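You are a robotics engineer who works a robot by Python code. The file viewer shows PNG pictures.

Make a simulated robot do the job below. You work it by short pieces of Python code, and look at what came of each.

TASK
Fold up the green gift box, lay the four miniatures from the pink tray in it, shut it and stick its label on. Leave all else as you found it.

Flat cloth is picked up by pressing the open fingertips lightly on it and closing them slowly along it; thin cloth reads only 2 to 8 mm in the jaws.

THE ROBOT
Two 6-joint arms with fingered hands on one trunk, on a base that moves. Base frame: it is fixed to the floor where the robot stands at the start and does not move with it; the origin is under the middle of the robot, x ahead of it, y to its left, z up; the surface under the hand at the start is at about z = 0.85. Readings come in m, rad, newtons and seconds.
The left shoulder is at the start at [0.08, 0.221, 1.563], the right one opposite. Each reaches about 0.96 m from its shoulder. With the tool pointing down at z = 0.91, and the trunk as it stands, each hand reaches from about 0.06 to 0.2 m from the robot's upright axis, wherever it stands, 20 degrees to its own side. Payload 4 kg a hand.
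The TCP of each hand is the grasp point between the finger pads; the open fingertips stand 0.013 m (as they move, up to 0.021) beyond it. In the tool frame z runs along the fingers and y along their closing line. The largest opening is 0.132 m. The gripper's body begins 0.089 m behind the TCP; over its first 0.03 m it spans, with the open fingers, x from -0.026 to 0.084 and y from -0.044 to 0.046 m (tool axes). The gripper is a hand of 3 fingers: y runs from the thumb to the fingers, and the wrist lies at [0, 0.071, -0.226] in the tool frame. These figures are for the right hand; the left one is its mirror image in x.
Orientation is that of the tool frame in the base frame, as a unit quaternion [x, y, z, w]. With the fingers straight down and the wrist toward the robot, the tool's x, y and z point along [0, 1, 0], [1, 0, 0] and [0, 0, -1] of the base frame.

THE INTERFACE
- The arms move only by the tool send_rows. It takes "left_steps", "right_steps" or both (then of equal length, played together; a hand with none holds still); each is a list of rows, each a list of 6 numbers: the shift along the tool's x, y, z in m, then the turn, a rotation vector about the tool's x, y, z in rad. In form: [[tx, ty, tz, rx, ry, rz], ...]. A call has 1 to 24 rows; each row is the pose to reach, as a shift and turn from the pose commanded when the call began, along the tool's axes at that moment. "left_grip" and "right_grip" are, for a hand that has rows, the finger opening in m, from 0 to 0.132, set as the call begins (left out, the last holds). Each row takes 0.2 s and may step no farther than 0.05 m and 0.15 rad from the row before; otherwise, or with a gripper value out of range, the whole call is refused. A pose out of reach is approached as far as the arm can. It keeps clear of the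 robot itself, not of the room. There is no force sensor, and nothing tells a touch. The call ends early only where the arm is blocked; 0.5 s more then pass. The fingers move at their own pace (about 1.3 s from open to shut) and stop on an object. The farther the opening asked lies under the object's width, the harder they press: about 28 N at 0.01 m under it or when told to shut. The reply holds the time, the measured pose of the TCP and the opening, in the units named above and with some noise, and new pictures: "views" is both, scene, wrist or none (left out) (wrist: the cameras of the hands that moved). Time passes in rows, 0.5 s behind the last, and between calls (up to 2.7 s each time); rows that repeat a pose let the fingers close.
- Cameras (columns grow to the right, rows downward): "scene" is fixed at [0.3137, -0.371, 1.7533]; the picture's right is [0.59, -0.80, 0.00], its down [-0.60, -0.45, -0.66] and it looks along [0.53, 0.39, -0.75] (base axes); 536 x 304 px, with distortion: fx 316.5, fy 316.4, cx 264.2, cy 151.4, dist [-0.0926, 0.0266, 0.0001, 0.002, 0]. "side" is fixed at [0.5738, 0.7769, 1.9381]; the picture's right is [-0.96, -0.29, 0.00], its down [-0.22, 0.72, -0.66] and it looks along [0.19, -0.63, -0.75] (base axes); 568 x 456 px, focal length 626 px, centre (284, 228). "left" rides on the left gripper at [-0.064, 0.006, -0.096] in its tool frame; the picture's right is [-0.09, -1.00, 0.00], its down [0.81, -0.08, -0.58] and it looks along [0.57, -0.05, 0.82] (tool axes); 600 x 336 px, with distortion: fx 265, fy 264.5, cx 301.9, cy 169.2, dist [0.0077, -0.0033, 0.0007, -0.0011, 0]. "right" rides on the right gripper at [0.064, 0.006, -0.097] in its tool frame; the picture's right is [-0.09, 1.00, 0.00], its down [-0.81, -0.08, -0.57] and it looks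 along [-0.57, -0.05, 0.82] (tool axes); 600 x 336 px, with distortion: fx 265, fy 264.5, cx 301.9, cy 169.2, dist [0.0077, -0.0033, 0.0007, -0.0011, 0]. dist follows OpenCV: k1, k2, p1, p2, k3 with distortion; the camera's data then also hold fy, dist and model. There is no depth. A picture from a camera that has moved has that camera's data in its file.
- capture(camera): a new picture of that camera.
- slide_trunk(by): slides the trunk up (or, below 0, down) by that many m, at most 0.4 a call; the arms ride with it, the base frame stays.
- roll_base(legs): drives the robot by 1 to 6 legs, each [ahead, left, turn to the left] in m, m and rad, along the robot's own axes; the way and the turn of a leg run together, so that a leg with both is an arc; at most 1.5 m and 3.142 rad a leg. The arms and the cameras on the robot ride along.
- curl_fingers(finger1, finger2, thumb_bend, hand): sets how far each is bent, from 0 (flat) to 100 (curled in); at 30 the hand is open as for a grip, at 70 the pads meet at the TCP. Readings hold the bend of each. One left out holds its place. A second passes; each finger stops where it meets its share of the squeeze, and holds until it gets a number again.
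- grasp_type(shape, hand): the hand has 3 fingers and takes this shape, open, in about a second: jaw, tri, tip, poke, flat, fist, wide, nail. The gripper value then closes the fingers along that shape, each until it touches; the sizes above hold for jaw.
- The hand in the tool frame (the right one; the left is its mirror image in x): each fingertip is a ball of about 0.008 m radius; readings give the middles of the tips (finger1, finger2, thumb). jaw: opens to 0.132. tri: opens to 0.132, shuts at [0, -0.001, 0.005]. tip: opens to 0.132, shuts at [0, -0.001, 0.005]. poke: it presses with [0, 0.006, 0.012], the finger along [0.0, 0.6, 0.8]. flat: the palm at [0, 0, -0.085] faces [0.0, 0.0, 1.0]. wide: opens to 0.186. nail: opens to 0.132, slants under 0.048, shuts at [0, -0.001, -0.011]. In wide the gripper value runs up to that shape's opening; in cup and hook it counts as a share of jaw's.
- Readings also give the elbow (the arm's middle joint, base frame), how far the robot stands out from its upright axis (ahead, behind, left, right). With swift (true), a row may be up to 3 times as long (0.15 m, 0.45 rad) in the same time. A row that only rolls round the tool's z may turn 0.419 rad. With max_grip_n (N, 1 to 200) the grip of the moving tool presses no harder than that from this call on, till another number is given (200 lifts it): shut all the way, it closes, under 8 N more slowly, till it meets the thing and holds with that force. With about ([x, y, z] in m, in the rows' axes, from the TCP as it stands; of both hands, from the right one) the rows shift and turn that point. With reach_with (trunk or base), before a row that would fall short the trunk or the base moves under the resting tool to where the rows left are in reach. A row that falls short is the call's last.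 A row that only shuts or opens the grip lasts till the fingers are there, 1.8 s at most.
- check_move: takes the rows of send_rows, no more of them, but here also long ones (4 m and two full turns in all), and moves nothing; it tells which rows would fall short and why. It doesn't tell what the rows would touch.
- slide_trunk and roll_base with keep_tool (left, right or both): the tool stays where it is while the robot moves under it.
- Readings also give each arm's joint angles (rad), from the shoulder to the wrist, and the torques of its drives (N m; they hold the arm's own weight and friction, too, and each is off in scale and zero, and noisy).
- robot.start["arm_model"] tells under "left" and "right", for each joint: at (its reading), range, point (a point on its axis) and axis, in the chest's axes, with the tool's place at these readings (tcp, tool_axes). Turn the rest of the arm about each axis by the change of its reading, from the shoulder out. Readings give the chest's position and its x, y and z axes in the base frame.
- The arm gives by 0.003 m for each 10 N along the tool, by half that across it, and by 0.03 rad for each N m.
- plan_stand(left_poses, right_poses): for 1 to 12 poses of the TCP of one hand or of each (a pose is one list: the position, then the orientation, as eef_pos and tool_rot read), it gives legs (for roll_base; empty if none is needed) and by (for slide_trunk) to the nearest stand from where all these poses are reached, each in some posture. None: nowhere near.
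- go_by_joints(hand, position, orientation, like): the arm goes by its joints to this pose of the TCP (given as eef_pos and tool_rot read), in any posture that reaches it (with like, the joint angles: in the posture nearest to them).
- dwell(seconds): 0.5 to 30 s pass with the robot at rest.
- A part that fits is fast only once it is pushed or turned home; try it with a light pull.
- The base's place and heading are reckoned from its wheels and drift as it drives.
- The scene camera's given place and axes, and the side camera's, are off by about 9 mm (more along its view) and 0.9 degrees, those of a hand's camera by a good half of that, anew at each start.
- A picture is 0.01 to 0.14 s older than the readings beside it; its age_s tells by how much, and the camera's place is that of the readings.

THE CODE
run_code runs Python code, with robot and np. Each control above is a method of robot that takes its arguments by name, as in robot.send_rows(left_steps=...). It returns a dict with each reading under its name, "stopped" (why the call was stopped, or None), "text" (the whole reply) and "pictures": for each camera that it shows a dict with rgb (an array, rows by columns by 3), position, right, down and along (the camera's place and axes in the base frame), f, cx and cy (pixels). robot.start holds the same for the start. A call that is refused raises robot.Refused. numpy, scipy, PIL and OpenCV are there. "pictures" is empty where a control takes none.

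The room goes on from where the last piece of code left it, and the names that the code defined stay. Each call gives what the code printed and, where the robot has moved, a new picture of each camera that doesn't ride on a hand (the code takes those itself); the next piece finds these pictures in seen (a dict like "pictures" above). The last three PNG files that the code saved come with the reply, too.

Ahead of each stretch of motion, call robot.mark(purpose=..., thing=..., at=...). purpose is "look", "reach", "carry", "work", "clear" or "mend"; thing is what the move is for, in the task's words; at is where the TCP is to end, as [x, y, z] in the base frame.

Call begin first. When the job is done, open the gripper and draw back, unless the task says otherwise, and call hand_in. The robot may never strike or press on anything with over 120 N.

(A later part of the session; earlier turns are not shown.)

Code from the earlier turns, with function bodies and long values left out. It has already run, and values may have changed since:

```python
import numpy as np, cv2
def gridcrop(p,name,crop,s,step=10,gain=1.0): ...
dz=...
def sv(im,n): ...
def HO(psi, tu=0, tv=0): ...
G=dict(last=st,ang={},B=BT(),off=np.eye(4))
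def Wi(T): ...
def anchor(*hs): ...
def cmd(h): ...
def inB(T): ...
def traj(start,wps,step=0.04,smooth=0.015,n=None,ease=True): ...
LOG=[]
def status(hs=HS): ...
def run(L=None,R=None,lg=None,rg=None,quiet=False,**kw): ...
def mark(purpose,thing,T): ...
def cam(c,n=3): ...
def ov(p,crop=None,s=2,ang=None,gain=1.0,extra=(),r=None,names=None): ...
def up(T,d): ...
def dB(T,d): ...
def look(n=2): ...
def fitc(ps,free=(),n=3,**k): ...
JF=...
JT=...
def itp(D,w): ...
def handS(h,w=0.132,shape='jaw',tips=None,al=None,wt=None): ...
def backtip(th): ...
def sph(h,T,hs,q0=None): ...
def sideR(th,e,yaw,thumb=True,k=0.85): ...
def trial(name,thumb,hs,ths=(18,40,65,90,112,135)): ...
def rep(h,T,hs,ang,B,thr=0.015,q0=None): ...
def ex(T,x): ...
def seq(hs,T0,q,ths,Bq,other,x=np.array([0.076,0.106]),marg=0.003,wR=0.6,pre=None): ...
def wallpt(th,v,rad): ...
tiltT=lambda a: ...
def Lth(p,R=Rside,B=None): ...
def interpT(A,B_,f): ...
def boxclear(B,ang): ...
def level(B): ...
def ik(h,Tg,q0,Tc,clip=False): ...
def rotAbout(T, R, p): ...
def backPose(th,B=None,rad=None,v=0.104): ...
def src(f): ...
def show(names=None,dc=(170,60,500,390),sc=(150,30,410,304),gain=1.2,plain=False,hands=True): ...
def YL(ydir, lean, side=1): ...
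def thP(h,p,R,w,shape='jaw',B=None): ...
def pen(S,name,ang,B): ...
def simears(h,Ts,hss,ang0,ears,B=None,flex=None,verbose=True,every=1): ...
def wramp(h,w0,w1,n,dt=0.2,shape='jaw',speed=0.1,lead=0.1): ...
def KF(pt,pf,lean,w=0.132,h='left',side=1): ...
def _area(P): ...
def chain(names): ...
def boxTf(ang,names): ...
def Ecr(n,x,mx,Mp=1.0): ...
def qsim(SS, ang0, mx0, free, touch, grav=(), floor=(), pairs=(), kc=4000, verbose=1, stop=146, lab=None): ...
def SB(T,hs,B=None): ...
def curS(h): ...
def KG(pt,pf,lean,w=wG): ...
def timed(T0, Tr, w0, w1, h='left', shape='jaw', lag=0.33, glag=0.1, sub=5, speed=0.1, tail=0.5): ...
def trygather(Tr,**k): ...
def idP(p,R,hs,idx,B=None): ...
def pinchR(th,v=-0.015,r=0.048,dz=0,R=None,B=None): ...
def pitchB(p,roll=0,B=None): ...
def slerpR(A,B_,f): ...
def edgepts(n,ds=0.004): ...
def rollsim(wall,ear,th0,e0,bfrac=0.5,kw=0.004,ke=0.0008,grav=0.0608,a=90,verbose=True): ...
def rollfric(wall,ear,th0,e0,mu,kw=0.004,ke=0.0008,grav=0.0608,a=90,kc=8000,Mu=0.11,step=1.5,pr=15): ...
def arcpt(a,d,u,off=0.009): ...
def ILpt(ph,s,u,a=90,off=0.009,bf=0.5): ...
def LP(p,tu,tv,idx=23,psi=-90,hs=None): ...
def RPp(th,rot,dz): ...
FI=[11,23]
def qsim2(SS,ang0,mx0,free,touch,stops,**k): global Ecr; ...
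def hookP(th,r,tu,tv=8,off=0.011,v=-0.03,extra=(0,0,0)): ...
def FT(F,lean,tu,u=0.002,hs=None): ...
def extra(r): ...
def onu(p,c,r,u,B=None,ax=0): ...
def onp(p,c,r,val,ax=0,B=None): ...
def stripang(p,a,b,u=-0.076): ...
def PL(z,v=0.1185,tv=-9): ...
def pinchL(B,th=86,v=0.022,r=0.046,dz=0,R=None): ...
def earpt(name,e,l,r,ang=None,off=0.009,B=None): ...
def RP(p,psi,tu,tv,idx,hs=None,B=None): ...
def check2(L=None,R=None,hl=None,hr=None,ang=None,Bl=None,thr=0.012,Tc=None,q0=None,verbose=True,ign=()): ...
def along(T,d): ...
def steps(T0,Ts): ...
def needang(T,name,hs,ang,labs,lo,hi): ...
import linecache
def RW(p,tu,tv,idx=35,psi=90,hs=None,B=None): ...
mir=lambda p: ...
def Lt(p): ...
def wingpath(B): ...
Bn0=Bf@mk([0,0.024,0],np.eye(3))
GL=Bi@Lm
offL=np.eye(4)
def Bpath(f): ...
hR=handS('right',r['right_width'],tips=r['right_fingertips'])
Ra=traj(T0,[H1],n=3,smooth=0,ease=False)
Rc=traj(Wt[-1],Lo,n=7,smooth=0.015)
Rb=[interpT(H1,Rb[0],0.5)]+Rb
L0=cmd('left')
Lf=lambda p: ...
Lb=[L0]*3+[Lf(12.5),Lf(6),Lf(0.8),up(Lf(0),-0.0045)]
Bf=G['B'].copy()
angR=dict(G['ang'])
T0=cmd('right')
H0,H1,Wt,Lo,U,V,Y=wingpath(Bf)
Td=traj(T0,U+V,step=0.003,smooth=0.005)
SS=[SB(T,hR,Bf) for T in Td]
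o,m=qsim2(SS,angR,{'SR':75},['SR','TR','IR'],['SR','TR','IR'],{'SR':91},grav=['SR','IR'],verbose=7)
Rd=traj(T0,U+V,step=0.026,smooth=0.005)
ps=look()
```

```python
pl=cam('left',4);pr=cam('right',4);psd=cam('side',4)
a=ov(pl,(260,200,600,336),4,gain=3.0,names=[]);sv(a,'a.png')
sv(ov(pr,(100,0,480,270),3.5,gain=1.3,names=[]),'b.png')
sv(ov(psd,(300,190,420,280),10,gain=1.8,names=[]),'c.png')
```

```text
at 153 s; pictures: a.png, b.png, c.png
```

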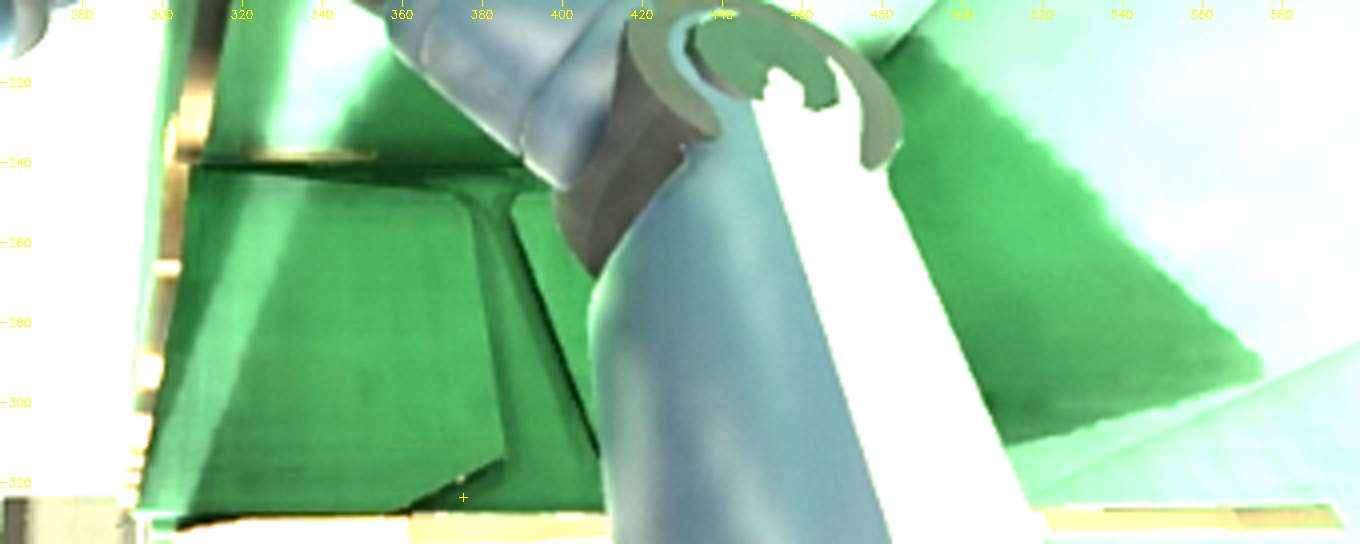

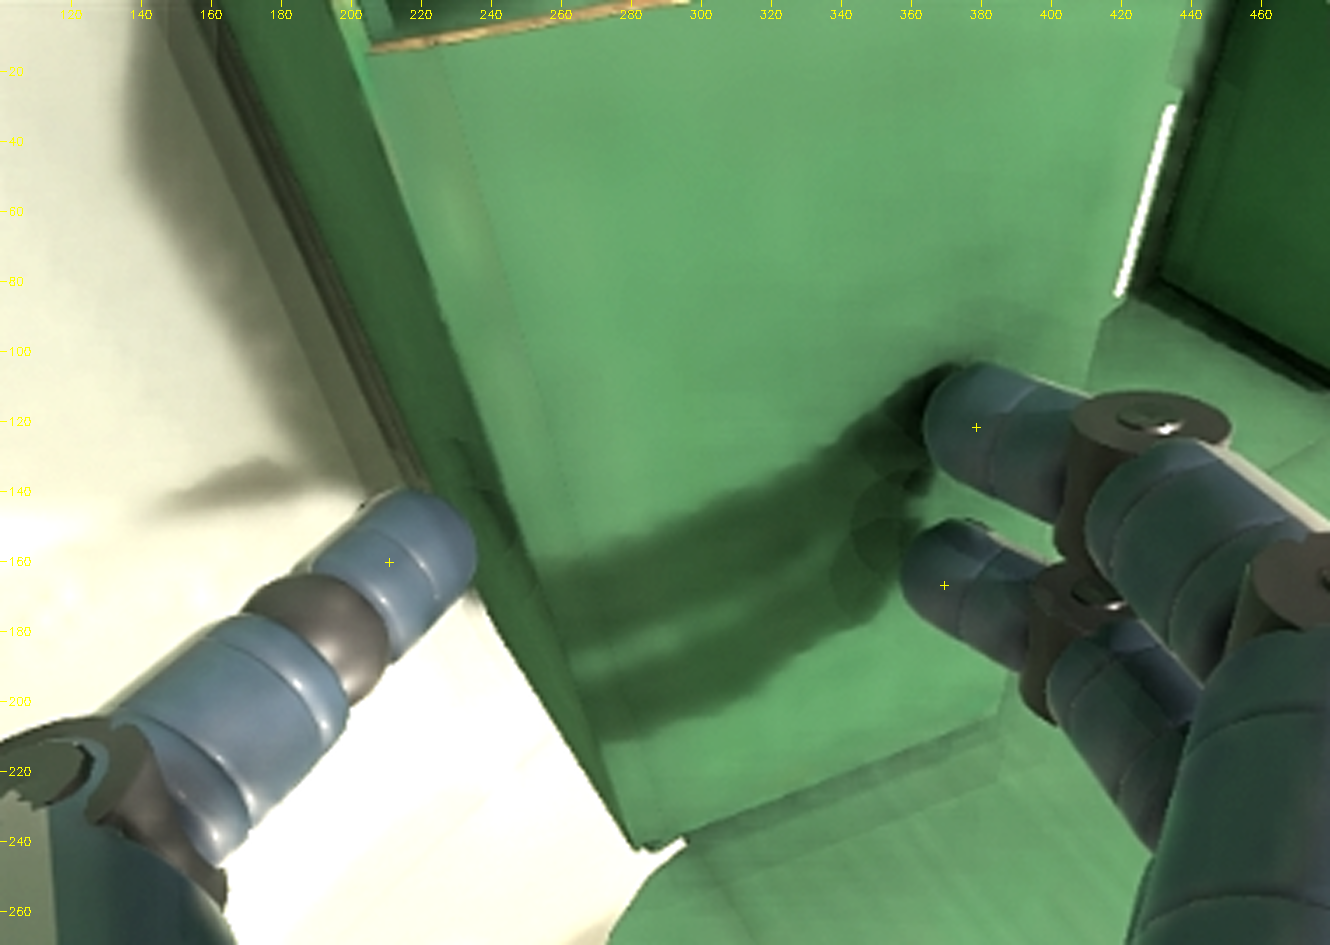

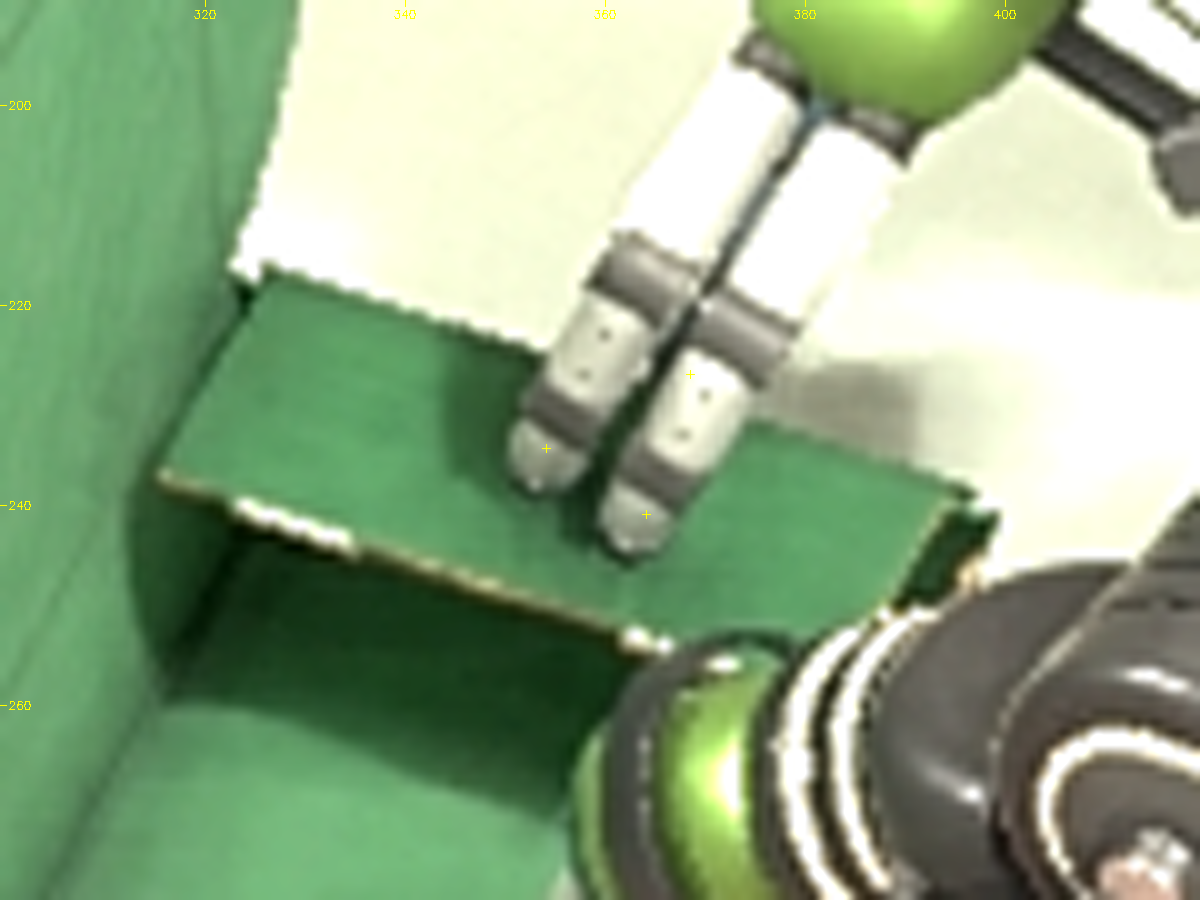

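```python
for l in LOG[-26:]:
    print(l['time'],'L',l['left_width'],l['left_bend'],np.round(np.array(l['left_fingertips'])[:,1:]*1000).tolist(),'R',l['right_width'],l['right_bend'])
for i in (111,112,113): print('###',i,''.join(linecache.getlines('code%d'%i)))
print(JF,JT)
```

```text
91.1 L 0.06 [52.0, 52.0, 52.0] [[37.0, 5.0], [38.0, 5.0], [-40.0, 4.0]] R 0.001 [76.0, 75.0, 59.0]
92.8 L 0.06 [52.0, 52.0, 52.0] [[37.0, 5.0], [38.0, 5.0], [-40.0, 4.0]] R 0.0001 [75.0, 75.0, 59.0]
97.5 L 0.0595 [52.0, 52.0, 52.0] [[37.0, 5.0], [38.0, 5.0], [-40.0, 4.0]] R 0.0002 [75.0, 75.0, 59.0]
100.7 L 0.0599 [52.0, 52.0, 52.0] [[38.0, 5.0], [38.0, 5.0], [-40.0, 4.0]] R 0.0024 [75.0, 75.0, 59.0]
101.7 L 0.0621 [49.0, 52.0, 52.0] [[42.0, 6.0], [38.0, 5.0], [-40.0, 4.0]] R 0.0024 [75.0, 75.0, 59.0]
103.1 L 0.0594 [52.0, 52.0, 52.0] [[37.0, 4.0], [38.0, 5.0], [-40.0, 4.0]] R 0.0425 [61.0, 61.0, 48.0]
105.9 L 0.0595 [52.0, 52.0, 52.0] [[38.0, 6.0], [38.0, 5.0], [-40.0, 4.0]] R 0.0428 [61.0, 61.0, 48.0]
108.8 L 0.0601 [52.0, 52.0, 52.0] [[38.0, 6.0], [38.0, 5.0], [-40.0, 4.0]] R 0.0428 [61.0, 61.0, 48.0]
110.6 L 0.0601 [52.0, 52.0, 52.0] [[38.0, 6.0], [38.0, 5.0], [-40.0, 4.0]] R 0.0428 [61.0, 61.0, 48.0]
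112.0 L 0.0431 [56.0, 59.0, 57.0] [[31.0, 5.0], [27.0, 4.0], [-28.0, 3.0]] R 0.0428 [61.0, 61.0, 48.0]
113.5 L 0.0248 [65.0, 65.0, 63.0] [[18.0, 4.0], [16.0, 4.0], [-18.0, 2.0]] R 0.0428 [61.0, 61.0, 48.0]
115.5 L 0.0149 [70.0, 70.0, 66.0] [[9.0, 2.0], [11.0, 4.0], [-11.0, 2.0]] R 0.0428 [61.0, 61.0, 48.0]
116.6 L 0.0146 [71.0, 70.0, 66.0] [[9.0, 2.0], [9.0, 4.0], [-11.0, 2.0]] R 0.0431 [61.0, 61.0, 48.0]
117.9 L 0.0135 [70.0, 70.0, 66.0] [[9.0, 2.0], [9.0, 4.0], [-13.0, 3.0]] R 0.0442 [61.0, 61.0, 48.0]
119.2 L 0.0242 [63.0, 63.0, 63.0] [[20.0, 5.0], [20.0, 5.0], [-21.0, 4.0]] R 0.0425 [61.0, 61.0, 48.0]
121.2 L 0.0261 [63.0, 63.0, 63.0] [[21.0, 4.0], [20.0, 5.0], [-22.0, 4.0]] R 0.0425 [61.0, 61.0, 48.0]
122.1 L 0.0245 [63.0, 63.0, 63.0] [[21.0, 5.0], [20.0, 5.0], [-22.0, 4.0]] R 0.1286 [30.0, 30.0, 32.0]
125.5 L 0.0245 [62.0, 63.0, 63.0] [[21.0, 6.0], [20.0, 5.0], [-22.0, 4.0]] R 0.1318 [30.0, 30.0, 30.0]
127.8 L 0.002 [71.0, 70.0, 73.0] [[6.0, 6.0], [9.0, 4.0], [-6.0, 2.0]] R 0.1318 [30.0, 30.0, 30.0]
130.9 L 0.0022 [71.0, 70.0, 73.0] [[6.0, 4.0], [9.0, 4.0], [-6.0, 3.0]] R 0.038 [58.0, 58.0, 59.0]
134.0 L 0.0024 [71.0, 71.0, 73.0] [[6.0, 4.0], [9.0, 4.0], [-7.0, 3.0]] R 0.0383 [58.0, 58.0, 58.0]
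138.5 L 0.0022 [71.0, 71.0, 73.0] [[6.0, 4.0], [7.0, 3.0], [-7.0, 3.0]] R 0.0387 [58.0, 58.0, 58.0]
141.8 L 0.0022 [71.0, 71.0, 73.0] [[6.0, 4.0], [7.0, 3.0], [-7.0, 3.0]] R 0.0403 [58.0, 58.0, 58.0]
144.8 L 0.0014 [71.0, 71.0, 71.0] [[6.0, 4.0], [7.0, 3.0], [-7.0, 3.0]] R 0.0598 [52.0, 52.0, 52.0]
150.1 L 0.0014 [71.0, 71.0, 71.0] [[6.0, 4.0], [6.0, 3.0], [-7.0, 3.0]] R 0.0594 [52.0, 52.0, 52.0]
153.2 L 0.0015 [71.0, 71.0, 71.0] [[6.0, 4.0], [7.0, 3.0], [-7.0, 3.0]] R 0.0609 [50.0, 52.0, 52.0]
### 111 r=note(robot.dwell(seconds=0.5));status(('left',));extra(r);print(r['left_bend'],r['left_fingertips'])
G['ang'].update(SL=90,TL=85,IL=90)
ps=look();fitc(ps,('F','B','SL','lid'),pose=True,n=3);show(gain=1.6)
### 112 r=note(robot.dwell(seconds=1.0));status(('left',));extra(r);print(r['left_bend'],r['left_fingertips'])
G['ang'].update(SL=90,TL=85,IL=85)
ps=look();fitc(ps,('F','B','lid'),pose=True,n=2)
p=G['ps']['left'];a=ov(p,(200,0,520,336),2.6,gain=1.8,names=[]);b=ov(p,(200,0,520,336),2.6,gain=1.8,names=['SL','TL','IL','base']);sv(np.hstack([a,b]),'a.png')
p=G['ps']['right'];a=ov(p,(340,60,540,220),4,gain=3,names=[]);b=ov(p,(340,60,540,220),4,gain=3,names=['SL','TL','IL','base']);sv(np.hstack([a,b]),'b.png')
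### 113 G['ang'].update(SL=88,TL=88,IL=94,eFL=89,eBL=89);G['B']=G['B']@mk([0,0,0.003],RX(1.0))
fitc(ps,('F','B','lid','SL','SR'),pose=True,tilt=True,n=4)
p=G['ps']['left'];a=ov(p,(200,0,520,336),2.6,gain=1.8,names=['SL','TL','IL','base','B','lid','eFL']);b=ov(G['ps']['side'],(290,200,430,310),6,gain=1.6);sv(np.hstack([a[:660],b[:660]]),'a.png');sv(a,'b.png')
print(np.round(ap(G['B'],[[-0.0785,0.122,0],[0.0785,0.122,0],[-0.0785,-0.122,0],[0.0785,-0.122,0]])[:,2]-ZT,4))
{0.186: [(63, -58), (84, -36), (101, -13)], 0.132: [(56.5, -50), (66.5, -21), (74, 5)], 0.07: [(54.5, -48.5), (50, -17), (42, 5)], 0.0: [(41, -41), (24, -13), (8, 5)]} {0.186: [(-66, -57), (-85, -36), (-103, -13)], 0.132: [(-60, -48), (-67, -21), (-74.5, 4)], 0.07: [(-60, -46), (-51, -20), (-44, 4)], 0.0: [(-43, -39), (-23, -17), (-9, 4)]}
at 153 s; pictures: none, as the robot has not moved
```

```python
Bf=G['B'].copy();Bi=np.linalg.inv(Bf);G['ang'].update(SR=90,TR=68,IR=8,eFR=90,eBR=90);angR=dict(G['ang'])
H0,H1,Wt,Lo,U,V,Y=wingpath(Bf)
T0=cmd('right')
for T in Y: print(np.round(SB(T,hR)[[11,23,35],:3]*1000).tolist())
Ry=traj(T0,Y,n=6,smooth=0.004);print(steps(T0,Ry))
check2(R=Ry,hr=hR,ang=[dict(angR,TR=70,IR=i) for i in(8,15,25,35,45,52)],thr=0.02,ign=(('l','F'),))
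hC=handS('right',0.014)
Z=RW((-0.003,-0.1185,0.034),17,2,[11,23,35,35],hs=hC)
check2(R=[Z],hr=hC,ang=dict(angR,TR=85,IR=95),thr=0.02,ign=(('l','F'),))
```

```text
[[-11.0, -64.0, 93.0], [13.0, -67.0, 99.0], [1.0, -134.0, 61.0]]
[[-13.0, -58.0, 77.0], [11.0, -60.0, 83.0], [-1.0, -132.0, 57.0]]
[[-14.0, -55.0, 58.0], [8.0, -57.0, 65.0], [-3.0, -132.0, 52.0]]
(np.float64(0.0144), 0.079)
n 6 jointmargin {'left': (0.17, 5, 0), 'right': (0.21, 4, 5)} maxdq {'left': 0.0, 'right': 0.08} qend {'left': [-0.22, -0.2, 1.95, -0.04, -0.98, -2.83], 'right': [-0.58, 0.25, 1.49, -0.63, -1.8, -1.03]}
   r f1-IR -9@1 ; r f2-IR -3@1 ; r th-SR 1@5 ; r th-eFR 5@5 ; r th-eBR 7@2 ; r th-TR 12@5 ; r th-IR 19@0 ; LR - 43@5,wrist,wrist
n 1 jointmargin {'left': (0.17, 5, 0), 'right': (0.24, 4, 0)} maxdq {'left': 0.0, 'right': 0.0} qend {'left': [-0.22, -0.2, 1.95, -0.04, -0.98, -2.83], 'right': [-0.57, 0.25, 1.42, -0.72, -1.77, -1.03]}
   r f2-IR 2@0 ; r f1-IR 2@0 ; r th-SR 3@0 ; r th-eFR 6@0 ; r f2-eBR 7@0 ; r f1-eFR 7@0 ; r th-eBR 9@0 ; r f2-SR 10@0 ; r f1-SR 10@0 ; r th-IR 11@0 ; r f2-eFR 12@0 ; r f1-eBR 17@0 ; LR - 37@0,body,wrist
at 153 s; pictures: none, as the robot has not moved
```

```python
mark('work','right inner wall of the green gift box',Ry[-1])
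r=run(R=Ry);extra(r)
G['ang'].update(SR=89,TR=75,IR=48)
ps=look();fitc(ps,('F','B','lid','SR','IR'),n=3);show(gain=1.6)
```

```text
right t 154.8 pos [ -3.9 -93.4  61.5] err [0.5 0.7 0.7] rot [-0.2  0.1  0.2] w 0.061 tips [[-13.9, -55.6, 58.4], [8.6, -55.9, 65.5], [-3.4, -132.7, 51.8]] q [-0.58  0.25  1.51 -0.63 -1.81 -1.04] tq [-0.56 12.44  5.02 -0.1  -0.07 -0.04]
['time: 154.8']
fit: shift [-2.1 91.9  0. ] rot [0.   0.   2.31] {'F': (86.4, 60), 'B': (84.6, 38), 'lid': (1.0, 0), 'SR': (89.5, 43), 'IR': (43.8, 92)} med 0.32 612
fit: shift [-2.1 91.9  0. ] rot [0.   0.   2.31] {'F': (86.4, 61), 'B': (84.5, 36), 'lid': (1.0, 0), 'SR': (89.5, 43), 'IR': (43.8, 94)} med 0.33 614
fit: shift [-2.1 91.9  0. ] rot [0.   0.   2.31] {'F': (86.4, 61), 'B': (84.5, 36), 'lid': (1.0, 0), 'SR': (89.5, 43), 'IR': (43.8, 93)} med 0.32 612
at 155 s; pictures: scene, side, a.png, b.png
```

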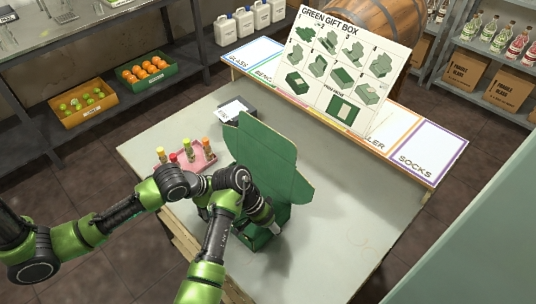

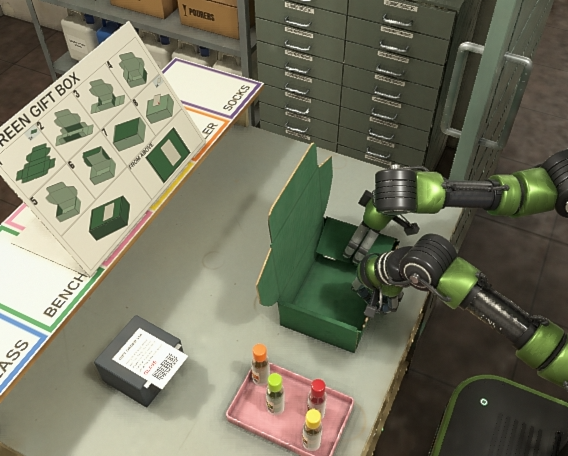

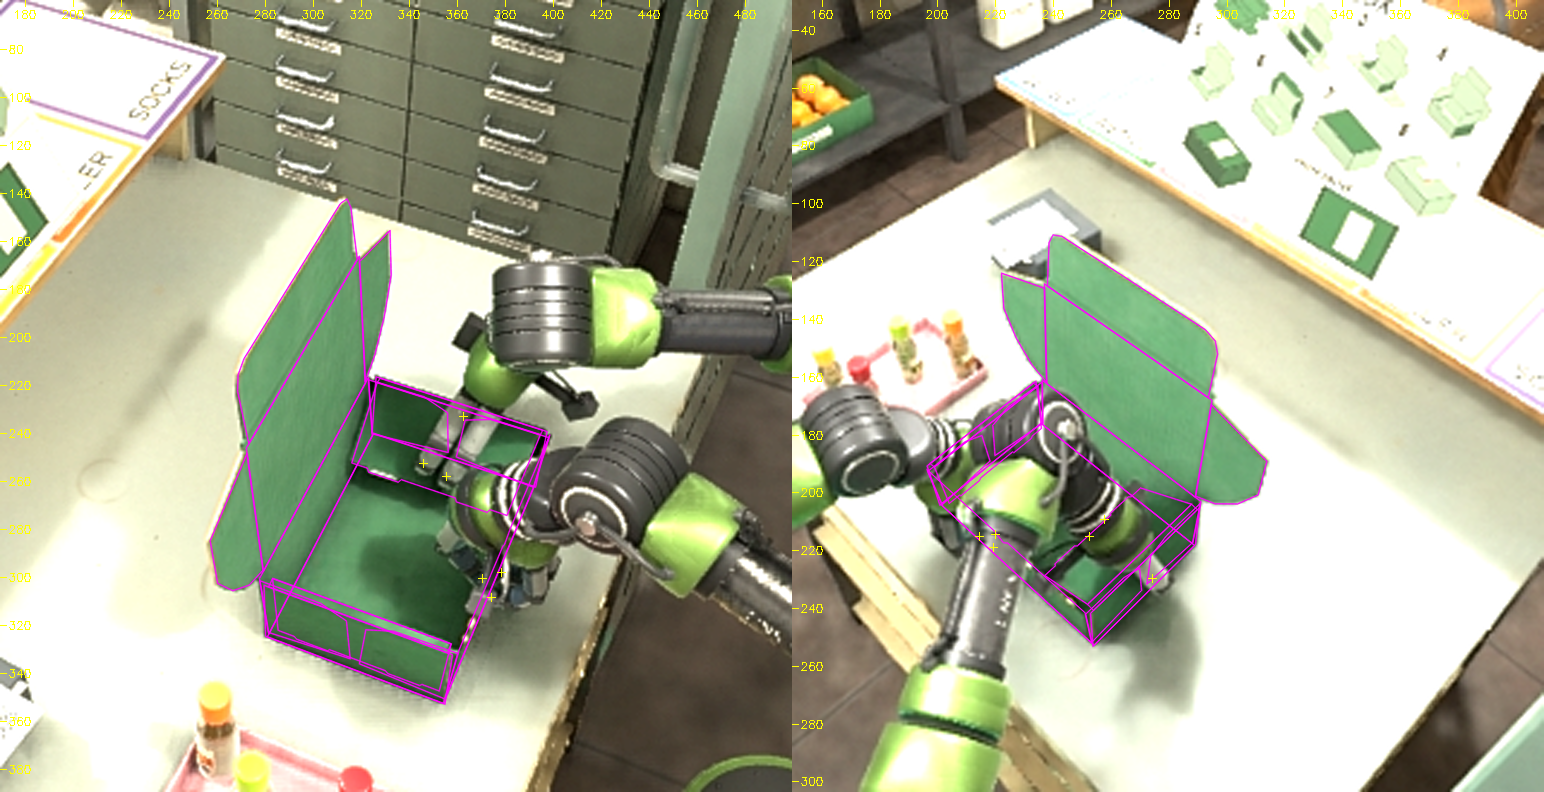

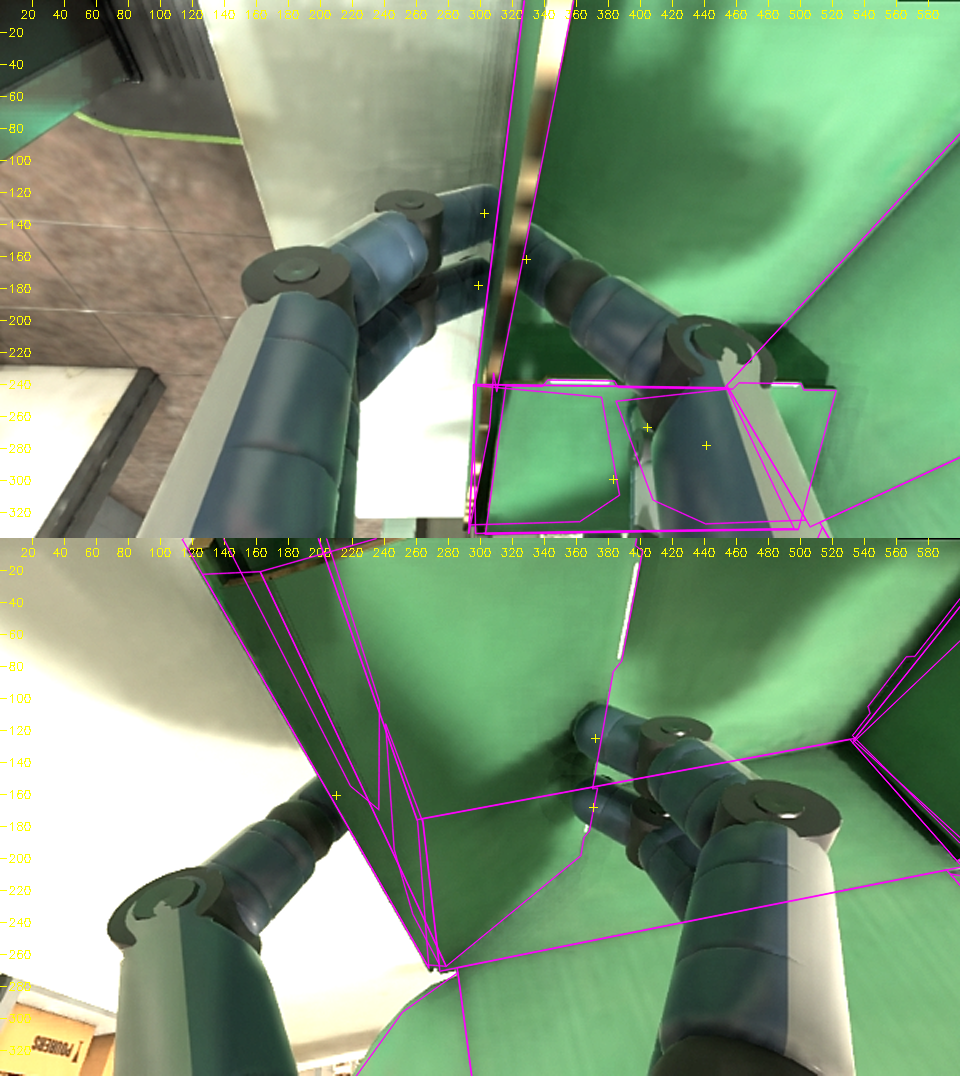

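```python
Bf=G['B'].copy();Bi=np.linalg.inv(Bf);angR=dict(G['ang'])
anchor('right');T0=cmd('right')
bs=np.linspace(25,90,66);sb=np.interp(bs,[25,90],[0.061,0.053])
fv=0.1145-sb*np.cos(np.radians(bs))-0.009*np.sin(np.radians(bs));fz=0.083-sb*np.sin(np.radians(bs))+0.009*np.cos(np.radians(bs))
Rz=[];hz=[]
for i in range(1,19):
    d=max(0.0225,0.078-0.015*(0.2*i+0.3));w=d-0.0168;hs=handS('right',w);lean=np.interp(d,[0.0225,0.078],[2,8])
    R=HO(90,17,lean);tv_=0.1318-0.001*(i/18)
    rel=R@(hs[0][[11,23],:3].mean(0)-hs[0][35,:3])
    v=tv_-rel[1];z=np.interp(v,fv,fz)
    if i==1: z0=SB(T0,hR)[[11,23],2].mean();dz=z0-np.interp(0.056,fv,fz)
    z+=dz*max(0,1-i/8)
    Rz.append(RW((-0.003,-v,z),17,lean,FI,hs=hs));hz.append(hs)
for T,hs in list(zip(Rz,hz))[::2]+[(Rz[-1],hz[-1])]: print(np.round(SB(T,hs)[[11,23,35],:3]*1000,1).tolist(),np.round(inB(T)[:3,3]*1000,1))
check2(R=Rz,hr=hz,ang=dict(angR,TR=85,IR=95),thr=0.001,ign=(('l','F'),))
```

```text
[[-14.5, -61.8, 48.2], [8.5, -62.7, 55.2], [-3.3, -131.7, 43.9]] [ -4.5 -96.7  52.2]
[[-14.5, -67.5, 42.0], [8.5, -68.3, 49.0], [-3.3, -131.6, 39.2]] [ -4.5 -99.4  46.7]
[[-14.5, -73.3, 37.5], [8.5, -74.0, 44.5], [-3.3, -131.5, 36.0]] [  -4.5 -102.2   42.8]
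[[-14.5, -79.0, 34.1], [8.5, -79.7, 41.0], [-3.3, -131.4, 33.7]] [  -4.5 -105.    40. ]
[[-14.5, -84.8, 31.3], [8.5, -85.4, 38.3], [-3.3, -131.3, 32.1]] [  -4.5 -107.8   37.8]
[[-14.5, -90.6, 29.1], [8.5, -91.1, 36.1], [-3.3, -131.2, 30.8]] [  -4.5 -110.7   36. ]
[[-14.5, -96.4, 27.6], [8.5, -96.8, 34.6], [-3.3, -131.1, 30.0]] [  -4.5 -113.5   34.9]
[[-14.5, -102.3, 26.7], [8.5, -102.6, 33.7], [-3.3, -131.0, 29.8]] [  -4.5 -116.3   34.3]
[[-14.5, -108.1, 26.5], [8.5, -108.3, 33.5], [-3.3, -130.9, 30.2]] [  -4.5 -119.1   34.4]
[[-14.5, -108.0, 26.5], [8.5, -108.3, 33.5], [-3.3, -130.8, 30.2]] [  -4.5 -119.1   34.4]
n 18 jointmargin {'left': (0.18, 5, 17), 'right': (0.22, 4, 0)} maxdq {'left': 0.0, 'right': 0.01} qend {'left': [-0.22, -0.2, 1.95, -0.04, -0.98, -2.83], 'right': [-0.57, 0.25, 1.41, -0.71, -1.76, -1.02]}
   r f2-IR -3@16 ; r f1-IR -3@16 ; r th-SR -0@17 ; LR - 36@17,body,wrist
at 155 s; pictures: none, as the robot has not moved
```

```python
mark('work','right inner wall of the green gift box',Rz[-1])
r=run(R=Rz,rg=0.0);extra(r);print(r['right_bend'],r['right_fingertips']);status(('left',))
G['ang'].update(SR=90,TR=82,IR=96)
ps=look();fitc(ps,('F','B','lid','SR'),n=3,tilt=True);show(gain=1.8)
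pl=cam('left',4);sv(ov(pl,(280,200,540,336),5,gain=2.5,names=[]),'c.png')
```

```text
right t 159.2 pos [  -6.9 -119.4   30.7] err [-2.4 -0.3 -3.7] rot [-0.   0.3 -0.2] w 0.0183 tips [[-17.2, -109.9, 25.4], [5.9, -110.0, 32.3], [-6.5, -131.4, 30.4]] q [-0.58  0.24  1.42 -0.71 -1.77 -1.02] tq [-0.58 14.15  6.68 -0.23  0.08 -0.02]
['time: 159.2']
[71.0, 71.0, 65.0] [[0.0115, 0.0092, 0.0024], [-0.0126, 0.0095, 0.0025], [-0.0005, -0.012, 0.0]]
left t 159.2 pos [-81.8  24.6  47.9] err [2.5 0.6 4.2] rot [ 0.3 -0.1  0.3] w 0.0015 tips [[-87.4, 36.1, 41.5], [-88.5, 12.5, 46.6], [-74.6, 23.7, 45.6]] q [-0.23 -0.21  1.97 -0.05 -0.99 -2.82] tq [0.65 2.   5.38 0.07 0.06 0.01]
fit: shift [-2.5 91.1  2.7] rot [-0.44 -0.46  1.81] {'F': (86.1, 54), 'B': (84.6, 50), 'lid': (1.4, 0), 'SR': (89.0, 37)} med 0.35 586
fit: shift [-2.4 90.7  2.4] rot [-0.55 -0.58  1.82] {'F': (86.2, 54), 'B': (84.4, 51), 'lid': (1.5, 0), 'SR': (89.2, 37)} med 0.35 589
fit: shift [-2.4 90.2  2.3] rot [-0.68 -0.6   1.8 ] {'F': (86.2, 54), 'B': (84.3, 50), 'lid': (1.6, 0), 'SR': (89.5, 39)} med 0.36 592
at 159 s; pictures: scene, side, a.png, b.png, c.png
```

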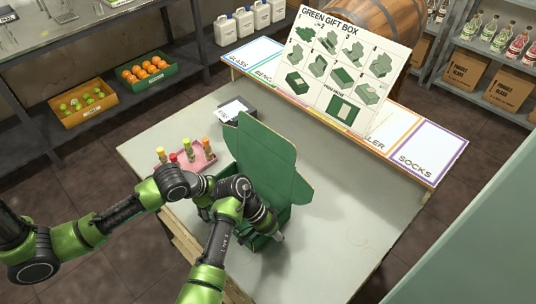

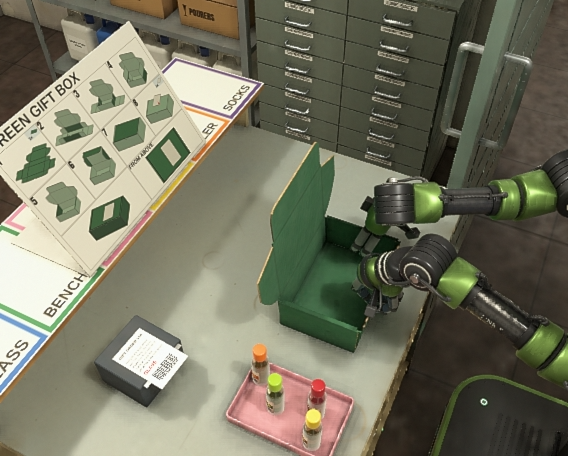

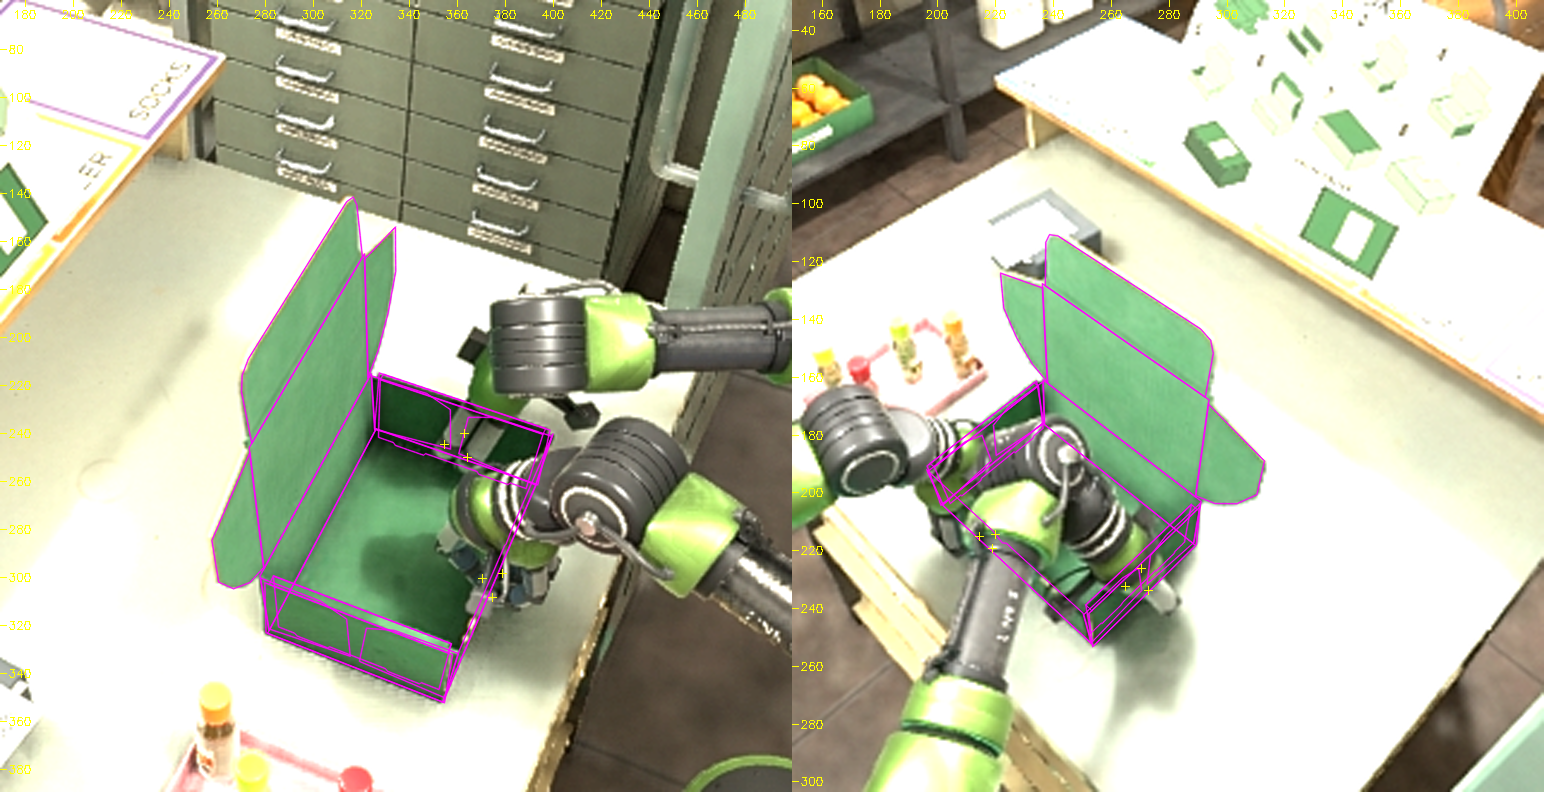

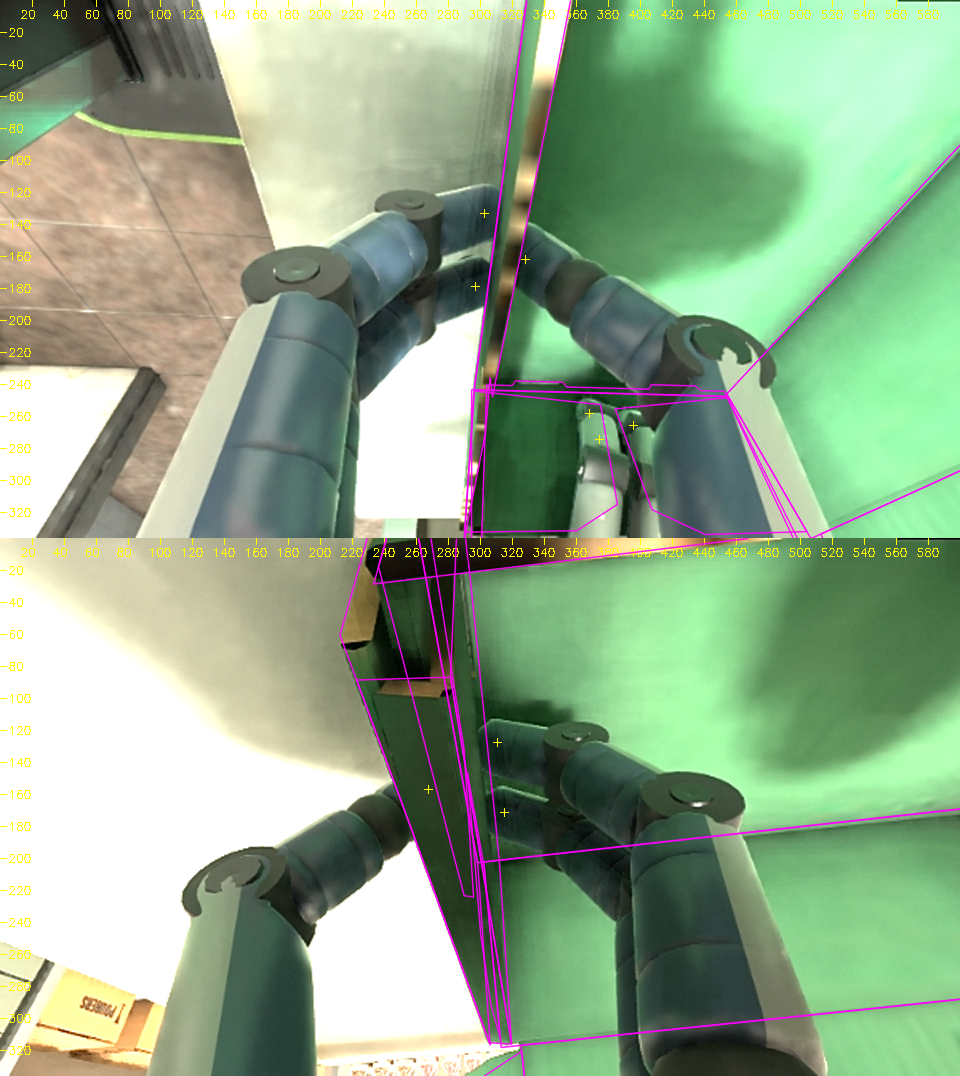

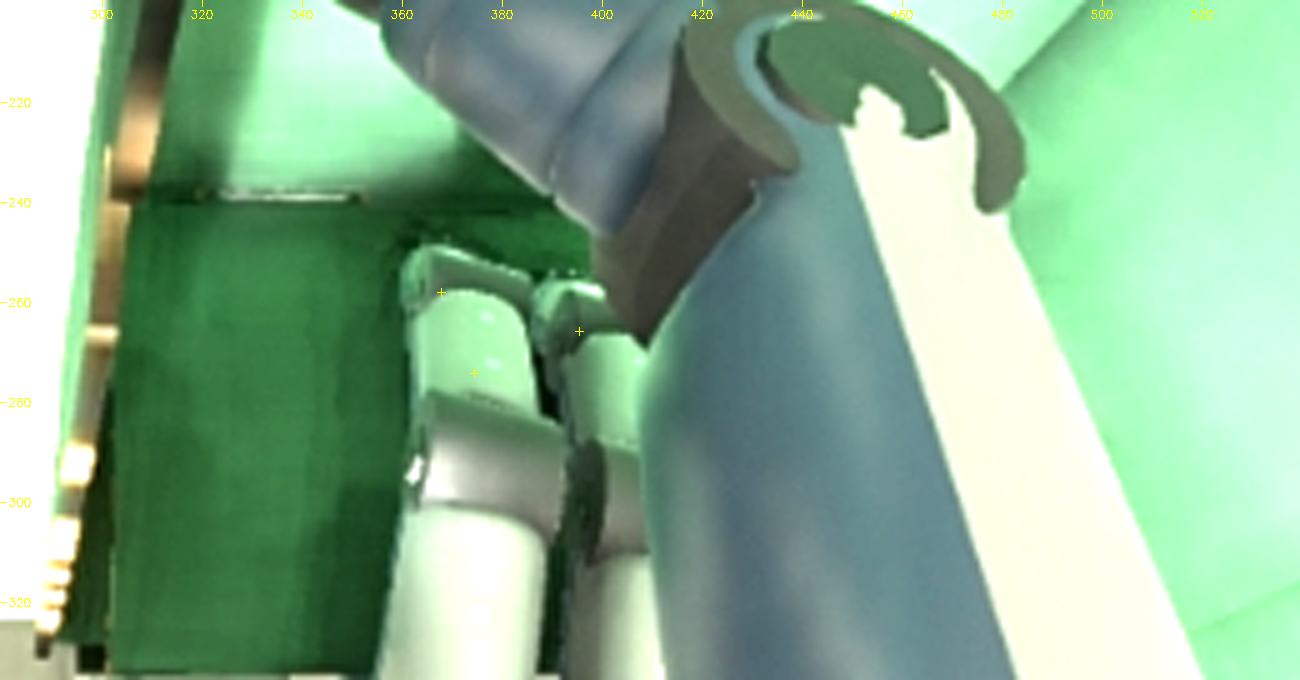

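```python
pr=cam('right',4);gridcrop(pr,'a.png',(195,0,325,140),8,step=10,gain=2.2)
gridcrop(pl,'b.png',(300,225,380,255),16,step=5,gain=3.5)
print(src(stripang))
```

```text
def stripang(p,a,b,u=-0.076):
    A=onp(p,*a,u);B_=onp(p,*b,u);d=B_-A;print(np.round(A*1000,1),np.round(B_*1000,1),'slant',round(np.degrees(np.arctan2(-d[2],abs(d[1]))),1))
at 159 s; pictures: a.png, b.png
```

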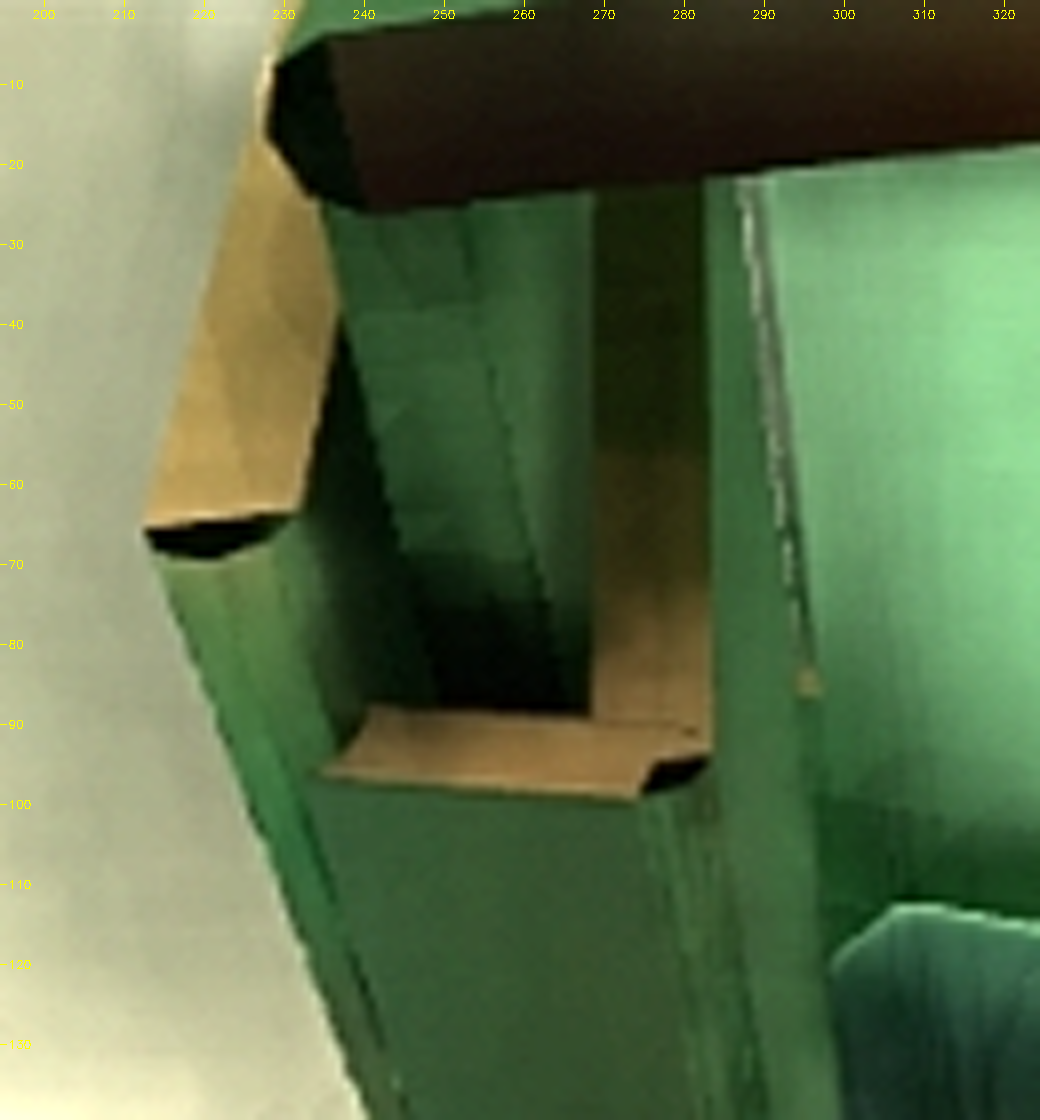

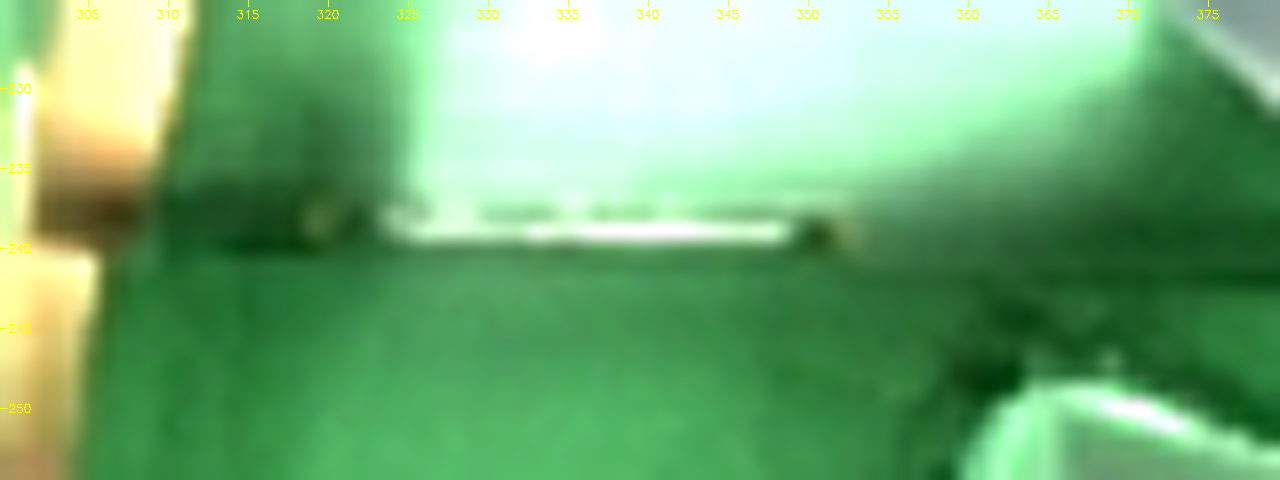

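```python
Bk=G['B'].copy()
stripang(pr,(234.5,96),(274.5,99.3));stripang(pr,(241,87.3),(281,90))
for nm,c,r_,u in[('SR top out',212.5,66,-0.08),('SR top in',232,63.5,-0.08),('IR top in',283.3,93.5,-0.076),('IR edge a',268.3,88,-0.076),('IR edge a2',268.8,24,-0.075),('IR edge b2',282.5,23,-0.075)]:
    print(nm,np.round(onp(pr,c,r_,u)*1000,1))
for c,r_ in[(296,86),(294,84),(291,50),(288,24)]: print('floor',np.round(onp(pr,c,r_,0.002,2)*1000,1))
for c,r_ in[(324,238.7),(348,239),(319,238),(353,239),(370,241.3),(315,240)]: print('floorL',np.round(onp(pl,c,r_,0.002,2)*1000,1))
```

```text
[ -76.  -120.9   81.2] [ -76.  -115.7   82.9] slant -18.2
[ -76.  -120.2   79.4] [ -76.  -114.8   81. ] slant -17.6
SR top out [ -80.  -122.4   80.5]
SR top in [ -80.  -120.1   80.5]
IR top in [ -76.  -114.6   81.9]
IR edge a [ -76.  -116.5   80.3]
IR edge a2 [ -75.  -116.6   58. ]
IR edge b2 [ -75.  -114.    58.3]
floor [ -24.3 -113.     2. ]
floor [ -25.4 -113.8    2. ]
floor [ -41.6 -113.3    2. ]
floor [ -51.9 -113.3    2. ]
floorL [ -52.6 -111.6    2. ]
floorL [ -29.9 -111.     2. ]
floorL [ -57.4 -110.6    2. ]
floorL [ -25.2 -110.7    2. ]
floorL [  -7.9 -114.     2. ]
floorL [ -60.7 -114.3    2. ]
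at 159 s; pictures: none, as the robot has not moved
```

```python
R0=cmd('right');Rp_=up(dB(R0,(-0.001,0,0)),-0.011)
mark('work','right inner wall of the green gift box',Rp_)
r=run(R=[interpT(R0,Rp_,0.45),interpT(R0,Rp_,0.85),Rp_]);extra(r);print(r['right_bend'],r['right_fingertips'])
G['B']=level(G['B']);ps=look();fitc(ps,('F','B','lid','SR'),n=3,tilt=True)
pr=cam('right',4);gridcrop(pr,'a.png',(195,0,335,160),7,step=10,gain=2.2)
pl=cam('left',4);gridcrop(pl,'b.png',(300,225,380,255),16,step=5,gain=3.5)
```

```text
right t 160.4 pos [  -5.  -117.3   26. ] err [-1.1  0.4  6.3] rot [ 0.  -0.4 -0.4] w 0.0157 tips [[-15.8, -109.4, 20.7], [7.4, -109.5, 26.3], [-3.7, -129.6, 24.4]] q [-0.58  0.24  1.41 -0.72 -1.76 -1.  ] tq [-0.8   5.61  0.66  1.65  0.36 -0.21]
['time: 160.4']
[71.0, 71.0, 65.0] [[0.0119, 0.0077, 0.0024], [-0.0119, 0.0078, 0.0037], [-0.0009, -0.0124, 0.0014]]
fit: shift [-2.3 90.8  1.1] rot [-0.47 -0.08  1.84] {'F': (86.4, 54), 'B': (84.3, 55), 'lid': (1.4, 0), 'SR': (88.7, 39)} med 0.38 591
fit: shift [-2.7 91.3  2.3] rot [-0.53  0.42  1.76] {'F': (85.7, 53), 'B': (84.5, 56), 'lid': (1.7, 0), 'SR': (88.5, 38)} med 0.36 594
fit: shift [-2.4 91.1  1.4] rot [-0.44  0.01  1.82] {'F': (86.3, 54), 'B': (84.3, 55), 'lid': (1.4, 0), 'SR': (88.6, 38)} med 0.36 591
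at 160 s; pictures: scene, side, a.png, b.png
```

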